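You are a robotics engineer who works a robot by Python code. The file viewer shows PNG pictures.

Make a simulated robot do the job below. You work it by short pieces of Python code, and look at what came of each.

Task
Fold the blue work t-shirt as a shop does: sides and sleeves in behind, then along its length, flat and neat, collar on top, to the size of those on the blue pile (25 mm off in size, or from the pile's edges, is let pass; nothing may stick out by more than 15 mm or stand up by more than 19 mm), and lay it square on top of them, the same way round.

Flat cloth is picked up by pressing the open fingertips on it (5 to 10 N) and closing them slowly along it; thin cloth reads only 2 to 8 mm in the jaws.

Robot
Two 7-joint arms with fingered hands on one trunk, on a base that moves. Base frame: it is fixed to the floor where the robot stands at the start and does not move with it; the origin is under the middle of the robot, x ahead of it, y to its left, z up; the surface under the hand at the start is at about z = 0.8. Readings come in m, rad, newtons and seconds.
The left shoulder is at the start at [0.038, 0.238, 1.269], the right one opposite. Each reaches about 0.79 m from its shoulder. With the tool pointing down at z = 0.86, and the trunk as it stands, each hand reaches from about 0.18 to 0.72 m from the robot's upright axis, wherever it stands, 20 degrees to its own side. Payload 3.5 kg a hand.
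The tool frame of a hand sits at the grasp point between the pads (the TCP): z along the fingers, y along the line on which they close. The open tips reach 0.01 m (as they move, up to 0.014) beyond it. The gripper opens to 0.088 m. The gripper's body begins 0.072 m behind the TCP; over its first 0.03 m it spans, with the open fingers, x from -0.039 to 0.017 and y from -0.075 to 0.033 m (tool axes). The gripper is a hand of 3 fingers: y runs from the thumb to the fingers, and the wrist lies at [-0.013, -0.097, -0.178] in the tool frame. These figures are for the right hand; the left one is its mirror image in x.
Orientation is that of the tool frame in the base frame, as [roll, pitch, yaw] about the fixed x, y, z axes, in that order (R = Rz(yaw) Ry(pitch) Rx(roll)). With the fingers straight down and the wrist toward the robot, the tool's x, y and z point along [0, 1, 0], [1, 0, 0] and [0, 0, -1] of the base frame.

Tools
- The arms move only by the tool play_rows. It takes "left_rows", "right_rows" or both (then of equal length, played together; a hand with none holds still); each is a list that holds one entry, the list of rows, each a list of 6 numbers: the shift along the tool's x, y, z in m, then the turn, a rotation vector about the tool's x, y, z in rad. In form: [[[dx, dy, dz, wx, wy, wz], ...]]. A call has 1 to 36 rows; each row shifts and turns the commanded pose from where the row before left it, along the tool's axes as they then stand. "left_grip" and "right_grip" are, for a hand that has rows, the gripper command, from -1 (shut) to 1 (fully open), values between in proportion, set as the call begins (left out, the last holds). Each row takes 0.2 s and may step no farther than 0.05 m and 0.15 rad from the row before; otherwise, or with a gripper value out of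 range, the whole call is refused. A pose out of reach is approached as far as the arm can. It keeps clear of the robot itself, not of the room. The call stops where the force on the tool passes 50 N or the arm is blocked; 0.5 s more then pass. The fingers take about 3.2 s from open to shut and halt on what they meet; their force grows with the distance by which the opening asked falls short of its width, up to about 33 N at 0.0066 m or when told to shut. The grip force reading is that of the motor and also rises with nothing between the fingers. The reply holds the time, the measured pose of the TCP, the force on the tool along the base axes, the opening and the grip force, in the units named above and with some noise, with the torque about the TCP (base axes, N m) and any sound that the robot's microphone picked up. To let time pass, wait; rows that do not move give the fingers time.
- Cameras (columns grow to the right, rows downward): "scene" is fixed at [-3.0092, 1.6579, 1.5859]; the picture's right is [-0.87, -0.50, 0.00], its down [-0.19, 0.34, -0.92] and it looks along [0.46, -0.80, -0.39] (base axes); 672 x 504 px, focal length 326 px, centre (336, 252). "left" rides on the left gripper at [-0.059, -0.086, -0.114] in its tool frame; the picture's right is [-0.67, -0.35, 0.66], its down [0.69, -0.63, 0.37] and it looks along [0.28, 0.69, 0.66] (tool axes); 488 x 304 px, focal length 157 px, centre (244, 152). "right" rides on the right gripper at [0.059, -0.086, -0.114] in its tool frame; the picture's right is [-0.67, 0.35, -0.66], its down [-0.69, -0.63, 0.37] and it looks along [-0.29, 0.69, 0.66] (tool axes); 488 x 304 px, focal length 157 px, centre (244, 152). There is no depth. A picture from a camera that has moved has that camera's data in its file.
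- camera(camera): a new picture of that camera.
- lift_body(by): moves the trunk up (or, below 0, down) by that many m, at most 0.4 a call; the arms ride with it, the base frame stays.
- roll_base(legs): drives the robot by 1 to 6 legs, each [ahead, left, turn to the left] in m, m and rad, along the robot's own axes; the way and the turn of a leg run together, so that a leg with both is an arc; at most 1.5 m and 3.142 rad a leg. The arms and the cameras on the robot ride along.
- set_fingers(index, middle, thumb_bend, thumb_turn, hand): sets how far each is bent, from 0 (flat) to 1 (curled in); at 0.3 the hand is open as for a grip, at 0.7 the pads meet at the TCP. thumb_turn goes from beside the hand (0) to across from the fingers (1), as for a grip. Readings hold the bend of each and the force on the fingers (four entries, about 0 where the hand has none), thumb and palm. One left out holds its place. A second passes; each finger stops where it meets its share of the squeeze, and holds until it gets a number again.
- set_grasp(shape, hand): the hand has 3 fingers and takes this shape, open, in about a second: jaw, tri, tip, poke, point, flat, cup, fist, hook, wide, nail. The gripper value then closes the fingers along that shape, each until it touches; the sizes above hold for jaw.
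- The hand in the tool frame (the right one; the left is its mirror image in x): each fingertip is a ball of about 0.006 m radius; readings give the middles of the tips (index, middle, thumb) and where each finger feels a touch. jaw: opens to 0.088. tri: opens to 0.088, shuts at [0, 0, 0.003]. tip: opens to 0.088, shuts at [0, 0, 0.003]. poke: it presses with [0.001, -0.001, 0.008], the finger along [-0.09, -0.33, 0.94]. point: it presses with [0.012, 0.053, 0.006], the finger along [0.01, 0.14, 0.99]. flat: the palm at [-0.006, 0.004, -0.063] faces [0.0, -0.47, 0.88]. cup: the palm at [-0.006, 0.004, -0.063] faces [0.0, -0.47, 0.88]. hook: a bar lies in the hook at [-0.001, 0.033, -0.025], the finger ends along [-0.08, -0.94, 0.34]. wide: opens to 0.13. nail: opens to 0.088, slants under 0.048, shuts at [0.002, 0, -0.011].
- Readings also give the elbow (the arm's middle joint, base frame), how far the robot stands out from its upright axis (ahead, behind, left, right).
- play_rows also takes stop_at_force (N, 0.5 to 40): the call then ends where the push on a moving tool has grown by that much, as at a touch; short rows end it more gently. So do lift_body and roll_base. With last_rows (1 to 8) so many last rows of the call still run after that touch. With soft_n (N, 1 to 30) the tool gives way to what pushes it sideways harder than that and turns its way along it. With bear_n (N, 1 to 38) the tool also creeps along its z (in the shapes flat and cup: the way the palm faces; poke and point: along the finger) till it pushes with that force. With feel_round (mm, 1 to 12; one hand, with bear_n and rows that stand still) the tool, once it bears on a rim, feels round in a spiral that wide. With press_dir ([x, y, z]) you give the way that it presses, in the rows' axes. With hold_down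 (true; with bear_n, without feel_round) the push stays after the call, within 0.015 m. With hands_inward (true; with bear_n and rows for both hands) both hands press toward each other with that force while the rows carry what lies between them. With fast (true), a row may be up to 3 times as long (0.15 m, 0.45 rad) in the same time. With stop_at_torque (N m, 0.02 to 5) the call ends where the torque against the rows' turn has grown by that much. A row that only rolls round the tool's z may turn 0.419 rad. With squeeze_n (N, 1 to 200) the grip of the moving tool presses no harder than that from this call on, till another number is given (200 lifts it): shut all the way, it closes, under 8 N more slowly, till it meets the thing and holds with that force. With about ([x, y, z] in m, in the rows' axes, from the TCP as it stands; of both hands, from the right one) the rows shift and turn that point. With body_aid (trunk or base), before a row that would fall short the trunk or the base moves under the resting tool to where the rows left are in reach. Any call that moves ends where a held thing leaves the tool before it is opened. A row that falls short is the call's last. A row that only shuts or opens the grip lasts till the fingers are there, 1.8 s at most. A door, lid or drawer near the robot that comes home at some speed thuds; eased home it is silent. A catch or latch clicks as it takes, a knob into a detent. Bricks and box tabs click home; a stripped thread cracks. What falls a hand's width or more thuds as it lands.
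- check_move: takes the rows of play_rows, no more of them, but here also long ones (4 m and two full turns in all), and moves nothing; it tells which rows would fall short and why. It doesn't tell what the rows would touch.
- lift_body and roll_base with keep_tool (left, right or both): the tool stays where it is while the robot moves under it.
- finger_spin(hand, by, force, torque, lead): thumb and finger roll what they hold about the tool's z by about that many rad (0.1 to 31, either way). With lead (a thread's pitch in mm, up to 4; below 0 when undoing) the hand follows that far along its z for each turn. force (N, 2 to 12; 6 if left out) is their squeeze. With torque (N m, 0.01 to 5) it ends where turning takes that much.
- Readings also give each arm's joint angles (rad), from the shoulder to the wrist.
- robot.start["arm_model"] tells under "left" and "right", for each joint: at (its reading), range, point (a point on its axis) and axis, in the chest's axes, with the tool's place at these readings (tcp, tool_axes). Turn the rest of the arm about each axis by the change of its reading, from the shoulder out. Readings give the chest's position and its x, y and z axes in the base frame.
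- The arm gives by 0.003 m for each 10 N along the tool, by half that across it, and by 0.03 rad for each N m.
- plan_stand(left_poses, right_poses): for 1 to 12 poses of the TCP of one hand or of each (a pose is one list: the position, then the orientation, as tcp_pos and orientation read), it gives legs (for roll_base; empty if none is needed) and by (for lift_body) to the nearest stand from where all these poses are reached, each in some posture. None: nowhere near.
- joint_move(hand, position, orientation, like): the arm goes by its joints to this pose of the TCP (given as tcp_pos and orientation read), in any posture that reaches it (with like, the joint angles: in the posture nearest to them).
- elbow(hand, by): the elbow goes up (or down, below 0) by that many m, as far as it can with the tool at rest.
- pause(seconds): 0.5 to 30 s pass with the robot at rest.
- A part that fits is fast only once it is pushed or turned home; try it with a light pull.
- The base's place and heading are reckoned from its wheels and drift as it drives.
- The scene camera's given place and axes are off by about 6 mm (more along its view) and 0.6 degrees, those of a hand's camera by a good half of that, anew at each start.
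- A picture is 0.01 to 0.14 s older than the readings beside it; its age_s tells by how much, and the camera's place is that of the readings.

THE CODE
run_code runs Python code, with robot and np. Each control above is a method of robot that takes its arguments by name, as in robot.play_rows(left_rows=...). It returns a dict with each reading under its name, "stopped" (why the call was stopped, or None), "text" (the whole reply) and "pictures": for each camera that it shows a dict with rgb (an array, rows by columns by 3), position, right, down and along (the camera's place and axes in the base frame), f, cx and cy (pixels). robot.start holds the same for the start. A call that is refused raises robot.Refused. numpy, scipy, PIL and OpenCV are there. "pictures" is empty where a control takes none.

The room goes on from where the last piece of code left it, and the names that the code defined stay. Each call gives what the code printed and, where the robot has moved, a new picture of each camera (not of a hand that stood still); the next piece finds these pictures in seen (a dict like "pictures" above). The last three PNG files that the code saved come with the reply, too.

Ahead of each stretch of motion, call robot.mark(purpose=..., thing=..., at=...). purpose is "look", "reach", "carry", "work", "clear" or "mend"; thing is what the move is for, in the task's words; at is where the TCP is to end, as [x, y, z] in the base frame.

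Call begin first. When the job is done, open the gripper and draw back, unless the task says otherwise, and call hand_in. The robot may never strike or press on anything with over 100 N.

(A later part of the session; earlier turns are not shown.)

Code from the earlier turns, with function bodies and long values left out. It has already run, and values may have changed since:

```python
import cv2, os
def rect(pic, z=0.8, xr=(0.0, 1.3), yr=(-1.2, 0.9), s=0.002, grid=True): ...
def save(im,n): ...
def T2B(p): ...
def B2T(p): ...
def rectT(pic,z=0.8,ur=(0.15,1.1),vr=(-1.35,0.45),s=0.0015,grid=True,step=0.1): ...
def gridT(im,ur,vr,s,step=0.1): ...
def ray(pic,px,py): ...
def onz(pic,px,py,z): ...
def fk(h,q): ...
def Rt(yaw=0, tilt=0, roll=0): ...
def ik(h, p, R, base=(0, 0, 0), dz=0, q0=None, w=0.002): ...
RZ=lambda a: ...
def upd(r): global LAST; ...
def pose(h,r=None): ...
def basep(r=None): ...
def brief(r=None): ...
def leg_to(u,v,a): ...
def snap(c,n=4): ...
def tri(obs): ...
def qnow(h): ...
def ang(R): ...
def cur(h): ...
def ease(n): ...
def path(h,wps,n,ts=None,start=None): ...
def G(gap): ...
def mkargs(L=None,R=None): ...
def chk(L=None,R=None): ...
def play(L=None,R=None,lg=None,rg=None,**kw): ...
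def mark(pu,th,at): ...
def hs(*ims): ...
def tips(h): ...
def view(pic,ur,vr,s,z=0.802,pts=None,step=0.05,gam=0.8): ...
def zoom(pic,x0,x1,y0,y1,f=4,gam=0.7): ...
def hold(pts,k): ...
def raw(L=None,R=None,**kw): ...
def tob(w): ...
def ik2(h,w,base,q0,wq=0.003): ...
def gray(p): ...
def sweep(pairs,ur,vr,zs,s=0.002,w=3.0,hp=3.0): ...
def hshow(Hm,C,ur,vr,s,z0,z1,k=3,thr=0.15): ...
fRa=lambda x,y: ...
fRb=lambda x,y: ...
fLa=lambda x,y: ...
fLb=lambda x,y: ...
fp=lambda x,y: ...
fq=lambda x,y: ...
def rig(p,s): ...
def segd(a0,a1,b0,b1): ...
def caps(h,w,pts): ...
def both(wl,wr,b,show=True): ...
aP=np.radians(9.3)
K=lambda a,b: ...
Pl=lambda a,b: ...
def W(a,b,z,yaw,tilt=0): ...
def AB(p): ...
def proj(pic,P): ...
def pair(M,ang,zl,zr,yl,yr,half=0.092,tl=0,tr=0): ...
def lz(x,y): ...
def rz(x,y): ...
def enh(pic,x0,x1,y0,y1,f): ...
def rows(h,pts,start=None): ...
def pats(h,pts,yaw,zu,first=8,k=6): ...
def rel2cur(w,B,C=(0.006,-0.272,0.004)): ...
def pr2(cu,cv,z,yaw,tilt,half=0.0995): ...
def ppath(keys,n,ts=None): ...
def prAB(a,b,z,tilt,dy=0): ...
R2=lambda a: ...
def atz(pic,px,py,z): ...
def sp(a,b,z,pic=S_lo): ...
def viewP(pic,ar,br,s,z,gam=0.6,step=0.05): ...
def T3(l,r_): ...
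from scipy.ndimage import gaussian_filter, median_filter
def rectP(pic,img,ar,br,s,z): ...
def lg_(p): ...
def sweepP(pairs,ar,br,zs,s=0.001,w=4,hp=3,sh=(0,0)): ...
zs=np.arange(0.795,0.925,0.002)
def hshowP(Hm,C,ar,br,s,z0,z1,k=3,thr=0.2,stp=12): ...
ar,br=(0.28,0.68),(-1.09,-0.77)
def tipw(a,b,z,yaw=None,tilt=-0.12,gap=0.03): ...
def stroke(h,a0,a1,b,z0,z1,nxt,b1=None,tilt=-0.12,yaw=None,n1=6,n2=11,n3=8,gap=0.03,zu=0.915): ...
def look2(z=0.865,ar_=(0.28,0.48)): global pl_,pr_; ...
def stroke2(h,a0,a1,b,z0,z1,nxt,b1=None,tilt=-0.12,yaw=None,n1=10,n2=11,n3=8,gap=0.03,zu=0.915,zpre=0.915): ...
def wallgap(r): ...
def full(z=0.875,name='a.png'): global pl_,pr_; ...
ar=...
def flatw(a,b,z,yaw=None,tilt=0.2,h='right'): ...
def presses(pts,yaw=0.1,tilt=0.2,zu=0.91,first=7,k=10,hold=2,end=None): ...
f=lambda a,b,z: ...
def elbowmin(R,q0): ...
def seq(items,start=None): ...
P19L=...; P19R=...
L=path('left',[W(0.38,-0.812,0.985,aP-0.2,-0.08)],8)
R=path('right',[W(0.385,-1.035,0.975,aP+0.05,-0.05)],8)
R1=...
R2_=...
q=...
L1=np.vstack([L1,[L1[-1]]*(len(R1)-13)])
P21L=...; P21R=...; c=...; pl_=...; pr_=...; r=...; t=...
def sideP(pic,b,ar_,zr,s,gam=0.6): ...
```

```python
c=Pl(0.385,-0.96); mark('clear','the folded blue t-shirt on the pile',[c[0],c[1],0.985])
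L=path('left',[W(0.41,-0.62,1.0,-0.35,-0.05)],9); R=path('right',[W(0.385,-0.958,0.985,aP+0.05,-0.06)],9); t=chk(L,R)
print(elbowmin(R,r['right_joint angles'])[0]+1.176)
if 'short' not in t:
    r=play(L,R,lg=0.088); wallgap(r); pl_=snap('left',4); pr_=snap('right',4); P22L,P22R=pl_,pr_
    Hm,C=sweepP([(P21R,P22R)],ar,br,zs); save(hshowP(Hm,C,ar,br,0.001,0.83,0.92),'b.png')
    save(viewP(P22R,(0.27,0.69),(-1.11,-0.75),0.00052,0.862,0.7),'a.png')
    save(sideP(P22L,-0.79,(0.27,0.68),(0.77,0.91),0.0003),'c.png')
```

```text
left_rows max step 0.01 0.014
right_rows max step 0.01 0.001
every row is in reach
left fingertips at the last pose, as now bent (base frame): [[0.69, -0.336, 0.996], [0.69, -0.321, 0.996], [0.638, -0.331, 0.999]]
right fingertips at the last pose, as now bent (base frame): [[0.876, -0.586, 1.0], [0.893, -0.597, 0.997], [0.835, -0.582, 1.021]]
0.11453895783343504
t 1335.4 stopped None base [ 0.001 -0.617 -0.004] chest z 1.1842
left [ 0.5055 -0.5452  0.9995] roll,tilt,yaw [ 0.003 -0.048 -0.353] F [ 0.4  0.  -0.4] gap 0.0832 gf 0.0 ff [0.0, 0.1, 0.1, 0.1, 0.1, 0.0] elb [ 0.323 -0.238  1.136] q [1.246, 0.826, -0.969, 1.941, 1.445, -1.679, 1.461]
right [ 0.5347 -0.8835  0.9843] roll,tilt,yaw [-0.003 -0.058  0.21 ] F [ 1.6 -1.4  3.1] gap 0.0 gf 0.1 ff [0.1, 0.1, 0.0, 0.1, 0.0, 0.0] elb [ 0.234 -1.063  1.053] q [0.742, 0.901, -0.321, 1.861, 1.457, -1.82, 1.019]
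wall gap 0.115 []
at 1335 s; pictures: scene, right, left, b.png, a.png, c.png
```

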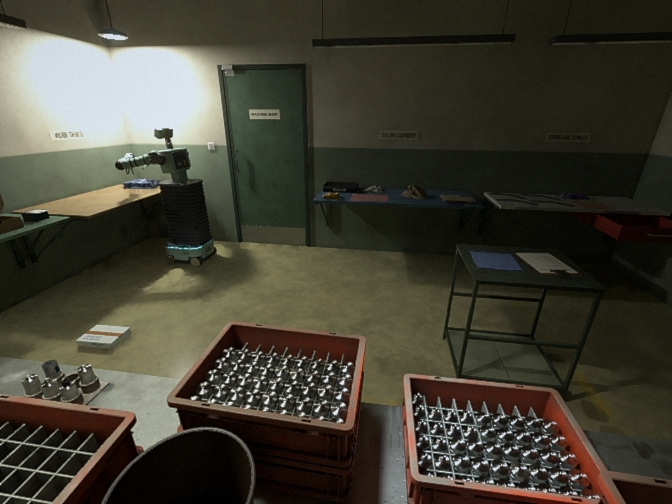

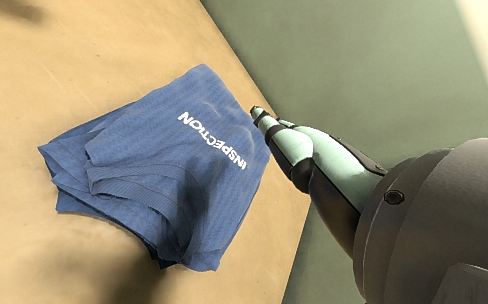

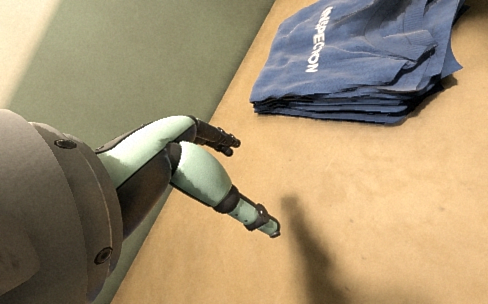

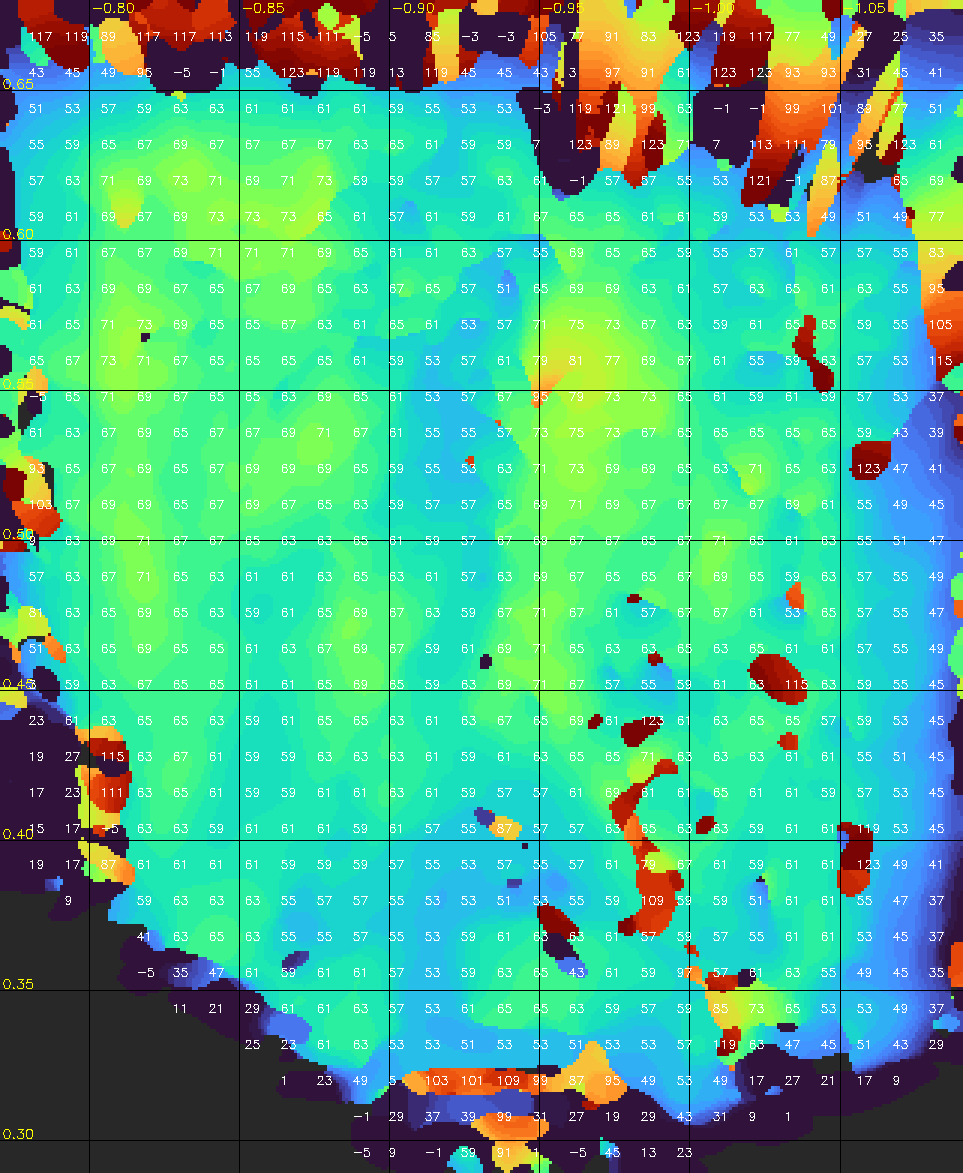

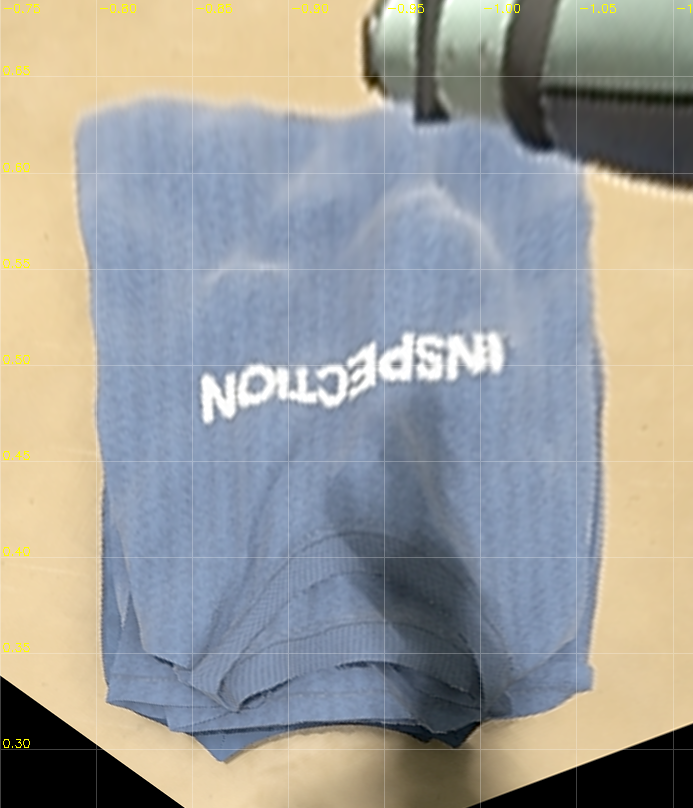

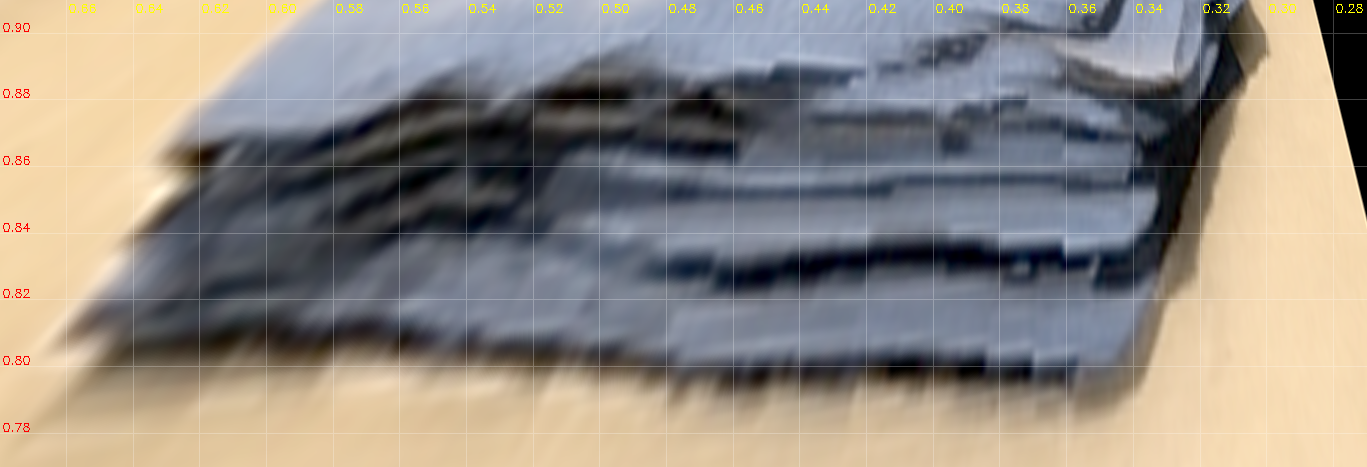

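```python
R1=seq([([f(0.53,-0.962,0.95),f(0.562,-0.962,0.9),f(0.562,-0.962,0.822)],17,8)])
print(elbowmin(R1,r['right_joint angles'])[0]+1.176); t=chk(None,R1)
if 'short' not in t:
    c=Pl(0.478,-0.962); mark('work','the last bump on the folded blue t-shirt',[c[0],c[1],0.797])
    r=play(None,R1); wallgap(r)
    R2_=seq([([f(0.562,-0.962,0.90),f(0.54,-0.98,0.96),W(0.44,-1.0,0.975,aP+0.05,-0.05)],14,0)])
    t=chk(None,R2_)
    if 'short' not in t:
        c=Pl(0.385,-0.958); mark('clear','the folded blue t-shirt on the pile',[c[0],c[1],0.985])
        r=play(None,R2_); wallgap(r); P23R=snap('right',4)
        R=path('right',[W(0.395,-0.958,0.985,aP+0.05,-0.06)],8); t=chk(None,R)
        if 'short' not in t:
            r=play(None,R); wallgap(r); P24R=snap('right',4)
            Hm,C=sweepP([(P23R,P24R)],ar,br,zs); save(hshowP(Hm,C,ar,br,0.001,0.83,0.92),'b.png')
            save(hs(viewP(P23R,(0.27,0.69),(-1.11,-0.75),0.00052,0.862,0.7),viewP(P24R,(0.27,0.69),(-1.11,-0.75),0.00052,0.862,0.7)),'a.png')
```

```text
0.11496473336625579
right_rows max step 0.022 0.047
every row is in reach
right fingertips at the last pose, as now bent (base frame): [[0.961, -0.545, 0.834], [0.976, -0.558, 0.832], [0.916, -0.54, 0.845]]
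t 1340.9 stopped None base [ 0.001 -0.617 -0.004] chest z 1.1842
left [ 0.5043 -0.5447  1.0001] roll,tilt,yaw [ 0.002 -0.048 -0.354] F [ 0.   0.3 -0.4] gap 0.0832 gf 0.1 ff [0.0, 0.0, 0.0, 0.0, 0.1, 0.1] elb [ 0.323 -0.238  1.136] q [1.248, 0.824, -0.969, 1.937, 1.447, -1.677, 1.457]
right [ 0.6322 -0.8644  0.8027] roll,tilt,yaw [0.002 0.226 0.103] F [-0.5 -0.8 11.8] gap 0.0 gf 0.0 ff [0.0, 0.1, 0.1, 0.0, 0.1, 0.1] elb [ 0.227 -0.985  0.97 ] q [0.627, 0.548, -0.436, 1.312, 0.62, -0.902, 0.661]
wall gap 0.195 []
right_rows max step 0.023 0.066
every row is in reach
right fingertips at the last pose, as now bent (base frame): [[0.949, -0.593, 0.985], [0.966, -0.605, 0.981], [0.909, -0.59, 1.006]]
t 1344.1 stopped None base [ 0.001 -0.617 -0.004] chest z 1.1842
left [ 0.5053 -0.5454  0.9997] roll,tilt,yaw [ 0.003 -0.048 -0.354] F [-0.8  0.5  0. ] gap 0.0832 gf 0.0 ff [0.0, 0.0, 0.0, 0.0, 0.0, 0.1] elb [ 0.323 -0.238  1.137] q [1.248, 0.826, -0.969, 1.943, 1.447, -1.681, 1.461]
right [ 0.6    -0.9162  0.9718] roll,tilt,yaw [ 0.002 -0.075  0.211] F [ 2.8 -0.1  1.1] gap 0.0806 gf 0.2 ff [0.1, 0.1, 0.0, 0.0, 0.1, 0.0] elb [ 0.264 -1.037  1.058] q [0.853, 0.813, -0.307, 1.501, 1.396, -1.71, 0.733]
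wall gap 0.135 []
right_rows max step 0.011 0.002
every row is in reach
right fingertips at the last pose, as now bent (base frame): [[0.884, -0.58, 1.0], [0.901, -0.592, 0.995], [0.845, -0.577, 1.021]]
t 1345.9 stopped None base [ 0.001 -0.617 -0.004] chest z 1.1842
left [ 0.5051 -0.5454  0.9998] roll,tilt,yaw [ 0.003 -0.048 -0.354] F [-0.7  0.4  0. ] gap 0.0832 gf 0.1 ff [0.0, 0.0, 0.0, 0.0, 0.0, 0.0] elb [ 0.323 -0.238  1.137] q [1.248, 0.826, -0.969, 1.941, 1.447, -1.679, 1.459]
right [ 0.5444 -0.8819  0.9847] roll,tilt,yaw [-0.002 -0.063  0.21 ] F [ 2.8 -0.7  0.6] gap 0.0806 gf 0.0 ff [0.1, 0.0, 0.1, 0.0, 0.1, 0.0] elb [ 0.242 -1.058  1.054] q [0.77, 0.881, -0.33, 1.815, 1.452, -1.819, 1.0]
wall gap 0.115 []
at 1346 s; pictures: scene, right, b.png, a.png
```

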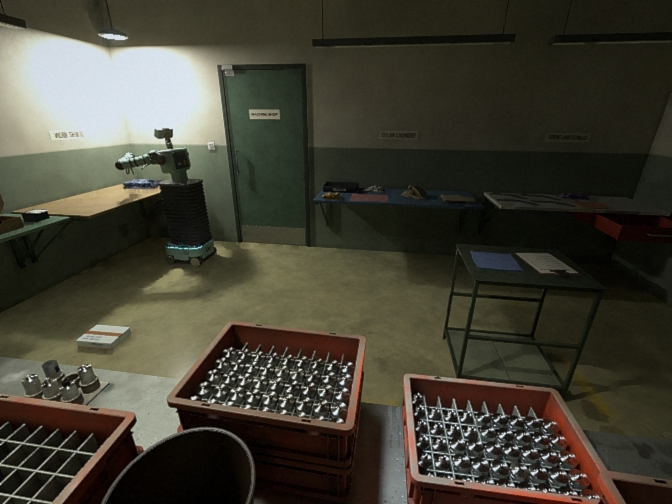

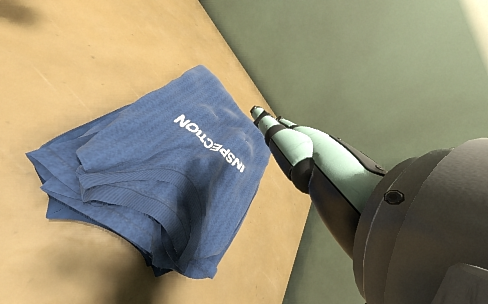

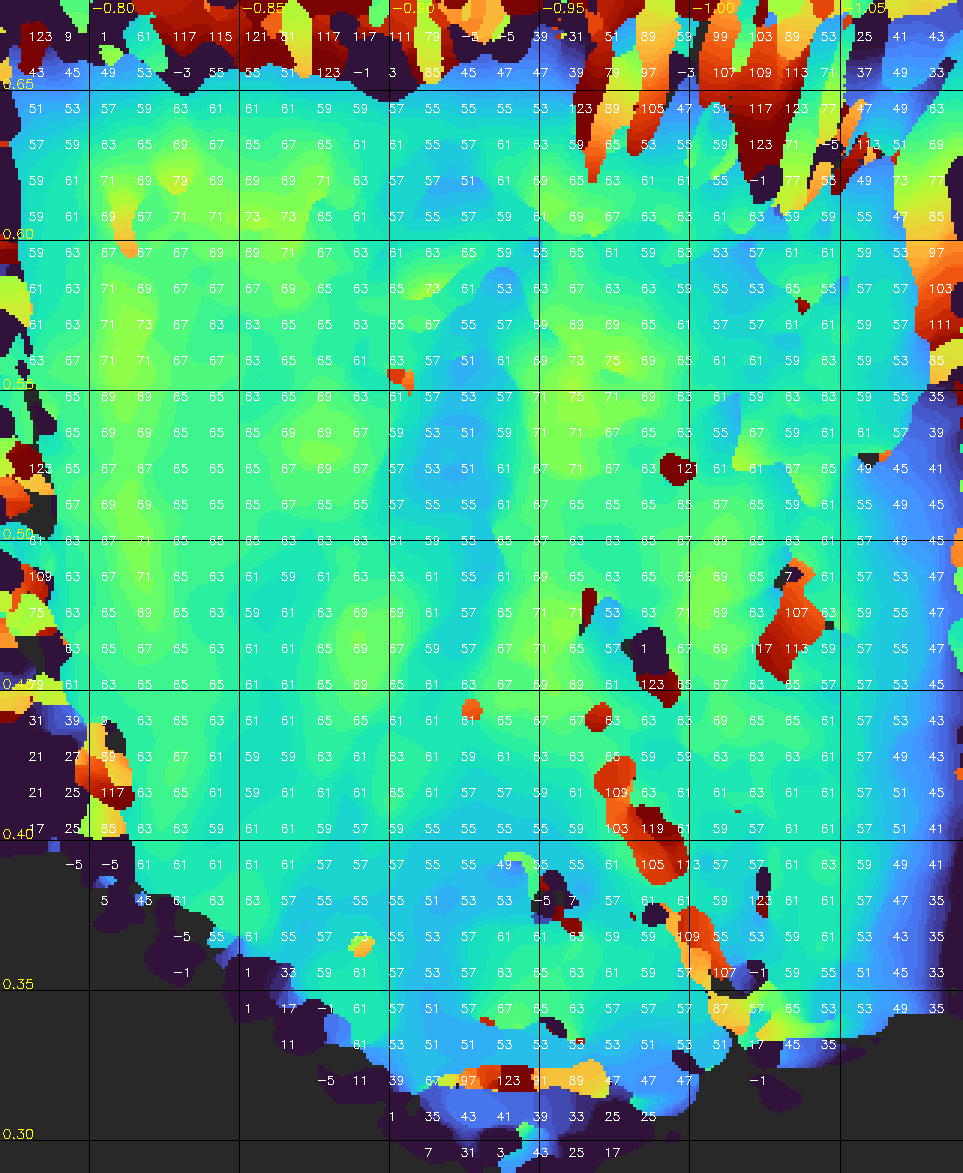

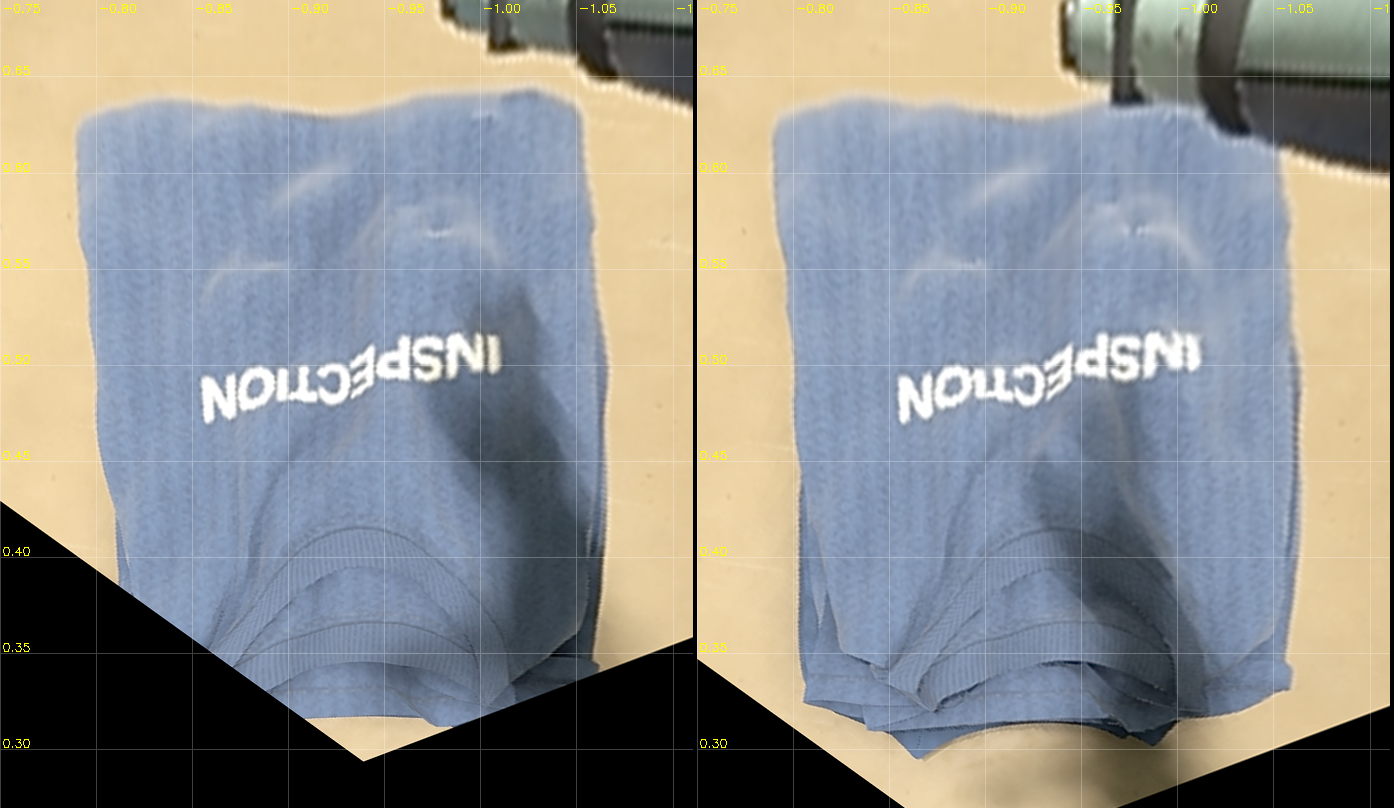

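```python
c=cur('right'); mark('clear','the folded blue t-shirt on the pile',[c[0]-0.2,c[1]+0.08,c[2]])
r=upd(robot.roll_base(legs=[[-0.2,0.08,0.0]])); brief(); wallgap(r)
pl_=snap('left',4); pr_=snap('right',4); ps=snap('scene',10)
save(hs(zoom(pl_,230,430,0,150,4,0.7),zoom(pr_,80,280,0,150,4,0.7)),'a.png'); save(zoom(ps,100,240,110,230,7,0.8),'b.png')
print(r['right_bend'],r['left_finger_gap'])
```

```text
t 1348.2 stopped None base [-0.2   -0.54   0.004] chest z 1.1842
left [ 0.3046 -0.4663  1.    ] roll,tilt,yaw [ 0.004 -0.048 -0.349] F [-2.9 -0.8  0.8] gap 0.0832 gf 0.0 ff [0.0, 0.1, 0.0, 0.0, 0.0, 0.0] elb [ 0.12  -0.16   1.137] q [1.248, 0.826, -0.969, 1.941, 1.447, -1.679, 1.459]
right [ 0.3451 -0.8026  0.9845] roll,tilt,yaw [ 0.    -0.063  0.215] F [ 0.8 -0.6  1.7] gap 0.0806 gf 0.0 ff [0.0, 0.0, 0.1, 0.1, 0.1, 0.0] elb [ 0.044 -0.98   1.054] q [0.77, 0.88, -0.33, 1.813, 1.452, -1.819, 0.998]
wall gap 0.192 []
[0.01, 0.0, 0.32, 0.0] 0.0832
at 1348 s; pictures: scene, right, left, a.png, b.png
```

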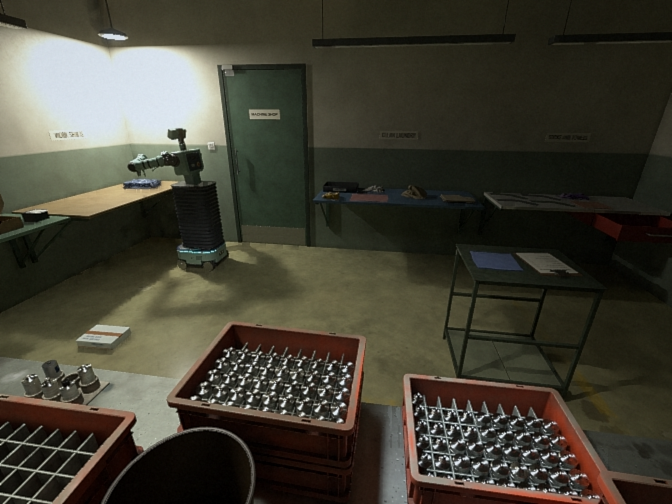

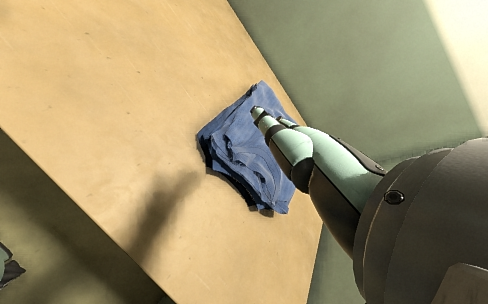

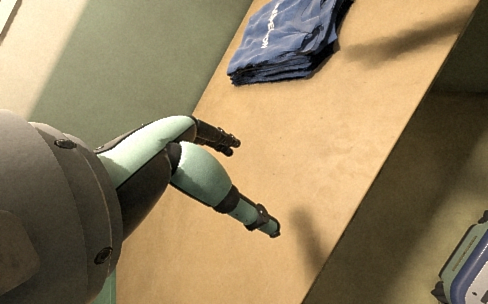

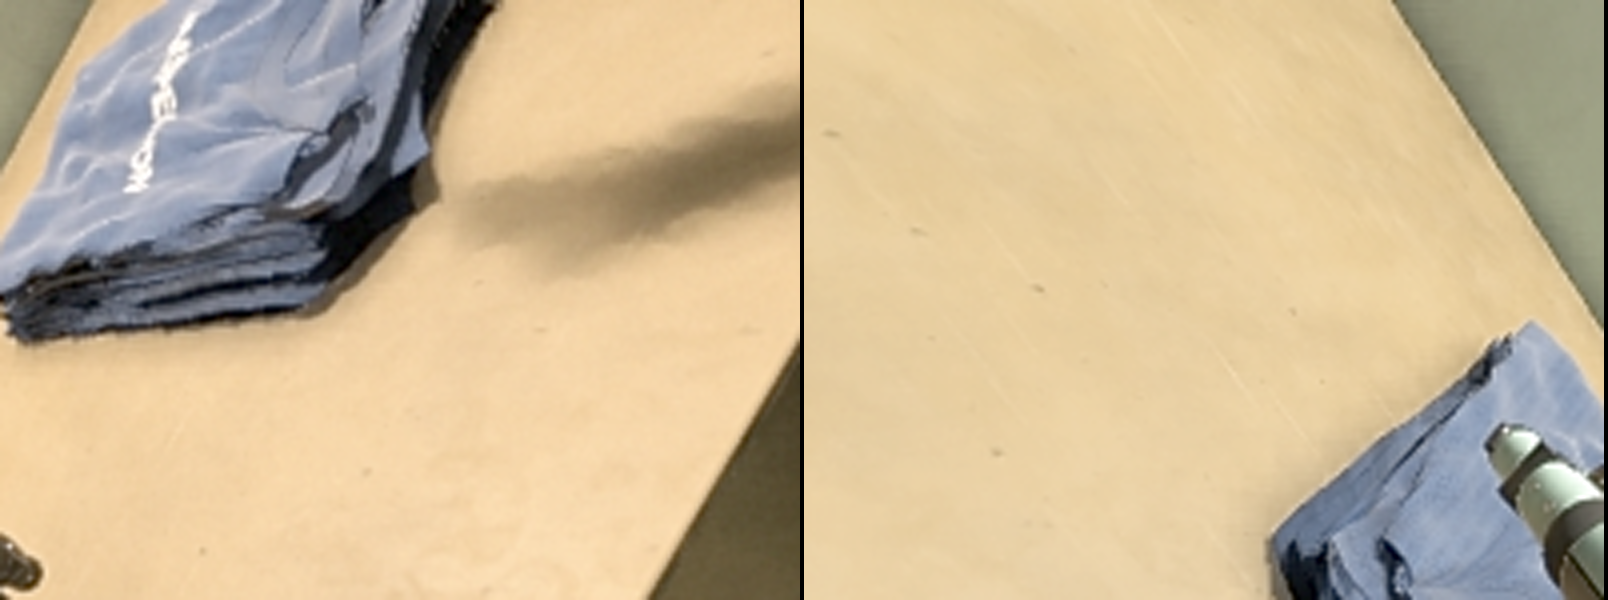

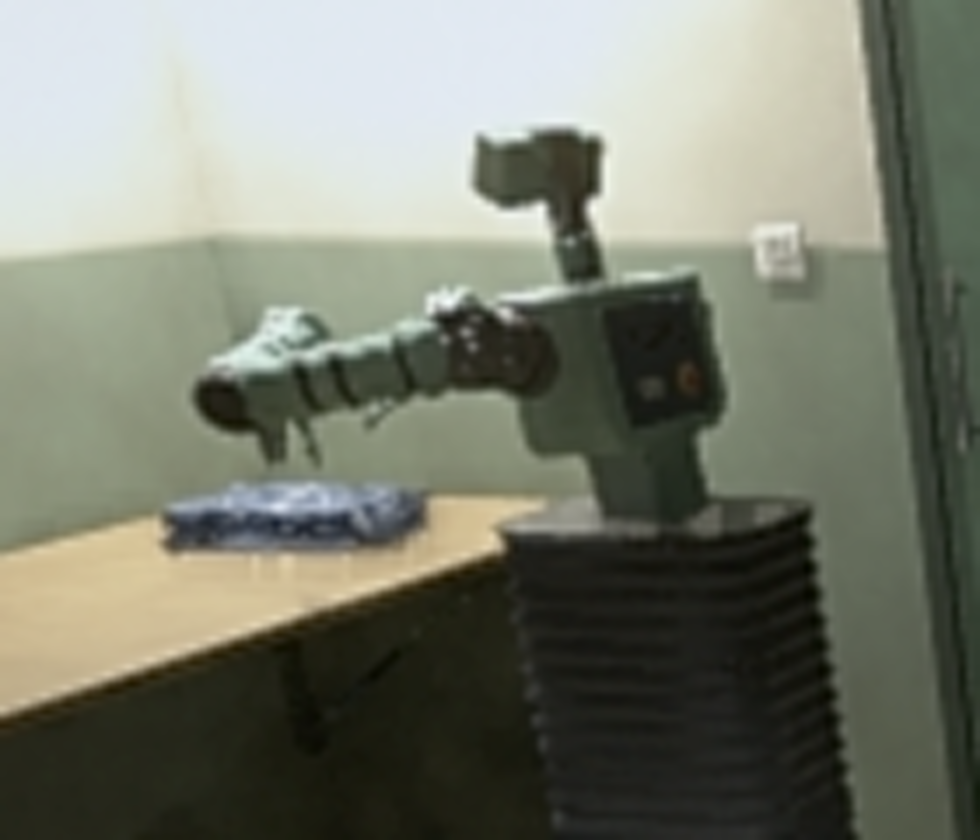

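```python
s0=robot.start['pictures']['scene']
save(np.vstack([zoom(s0,0,672,80,380,2,0.7),zoom(ps,0,672,80,380,2,0.7)]),'a.png')
```

```text
at 1348 s; pictures: a.png
```

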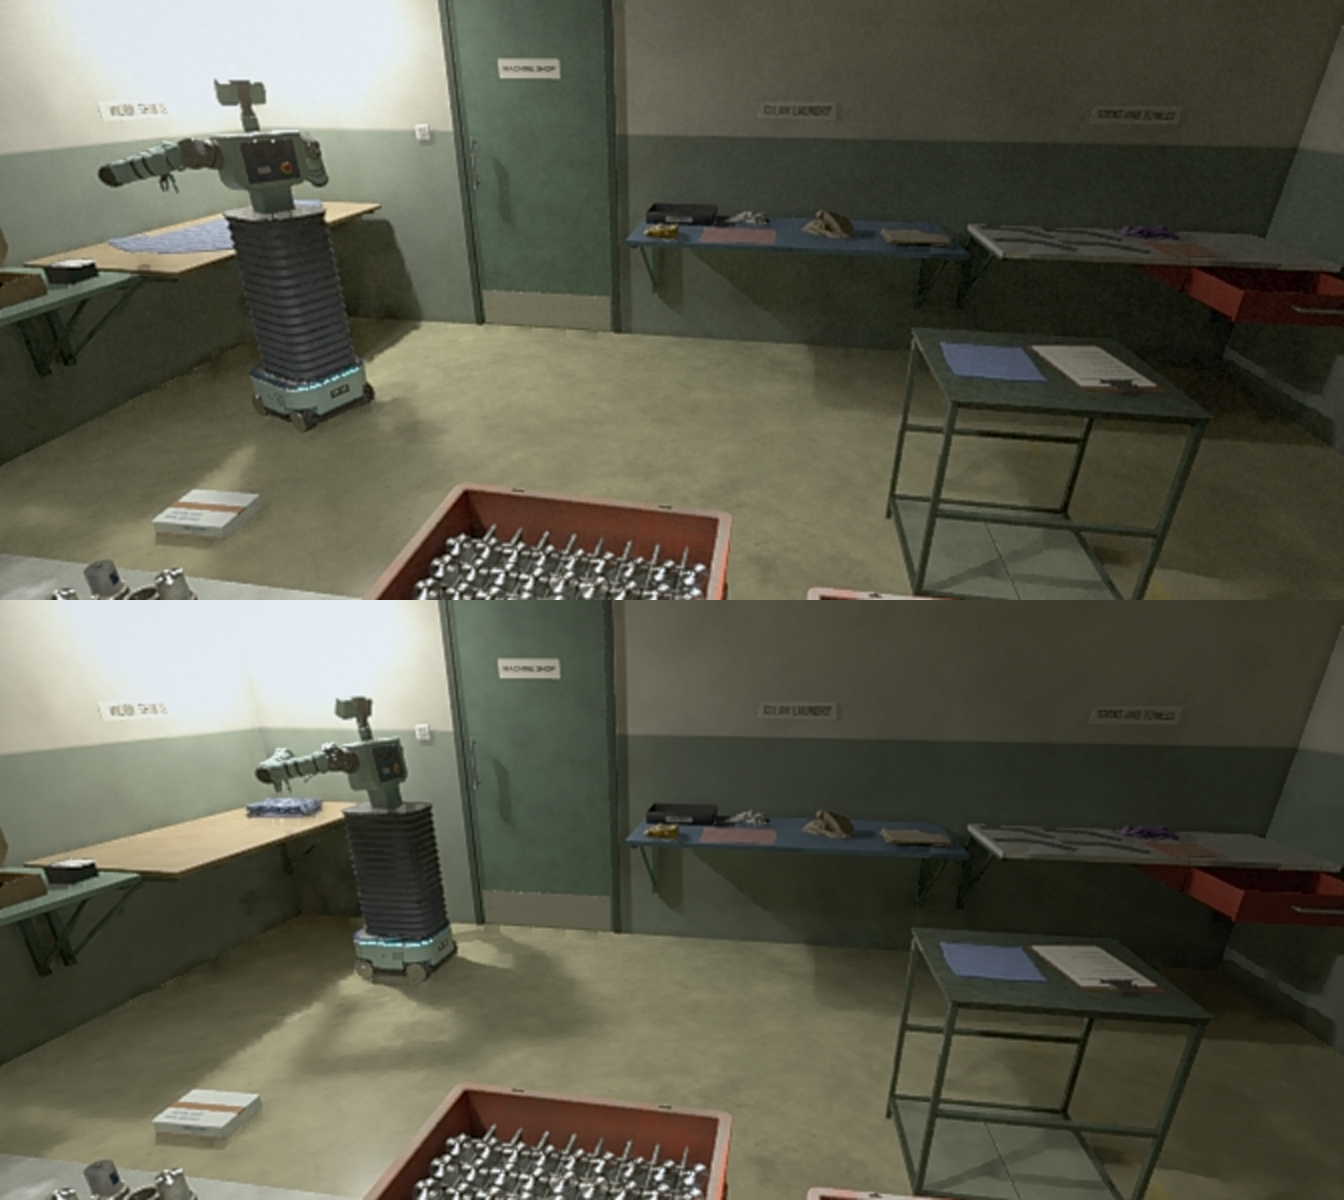

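Request:
hand_in()

```text
Handed in.
```

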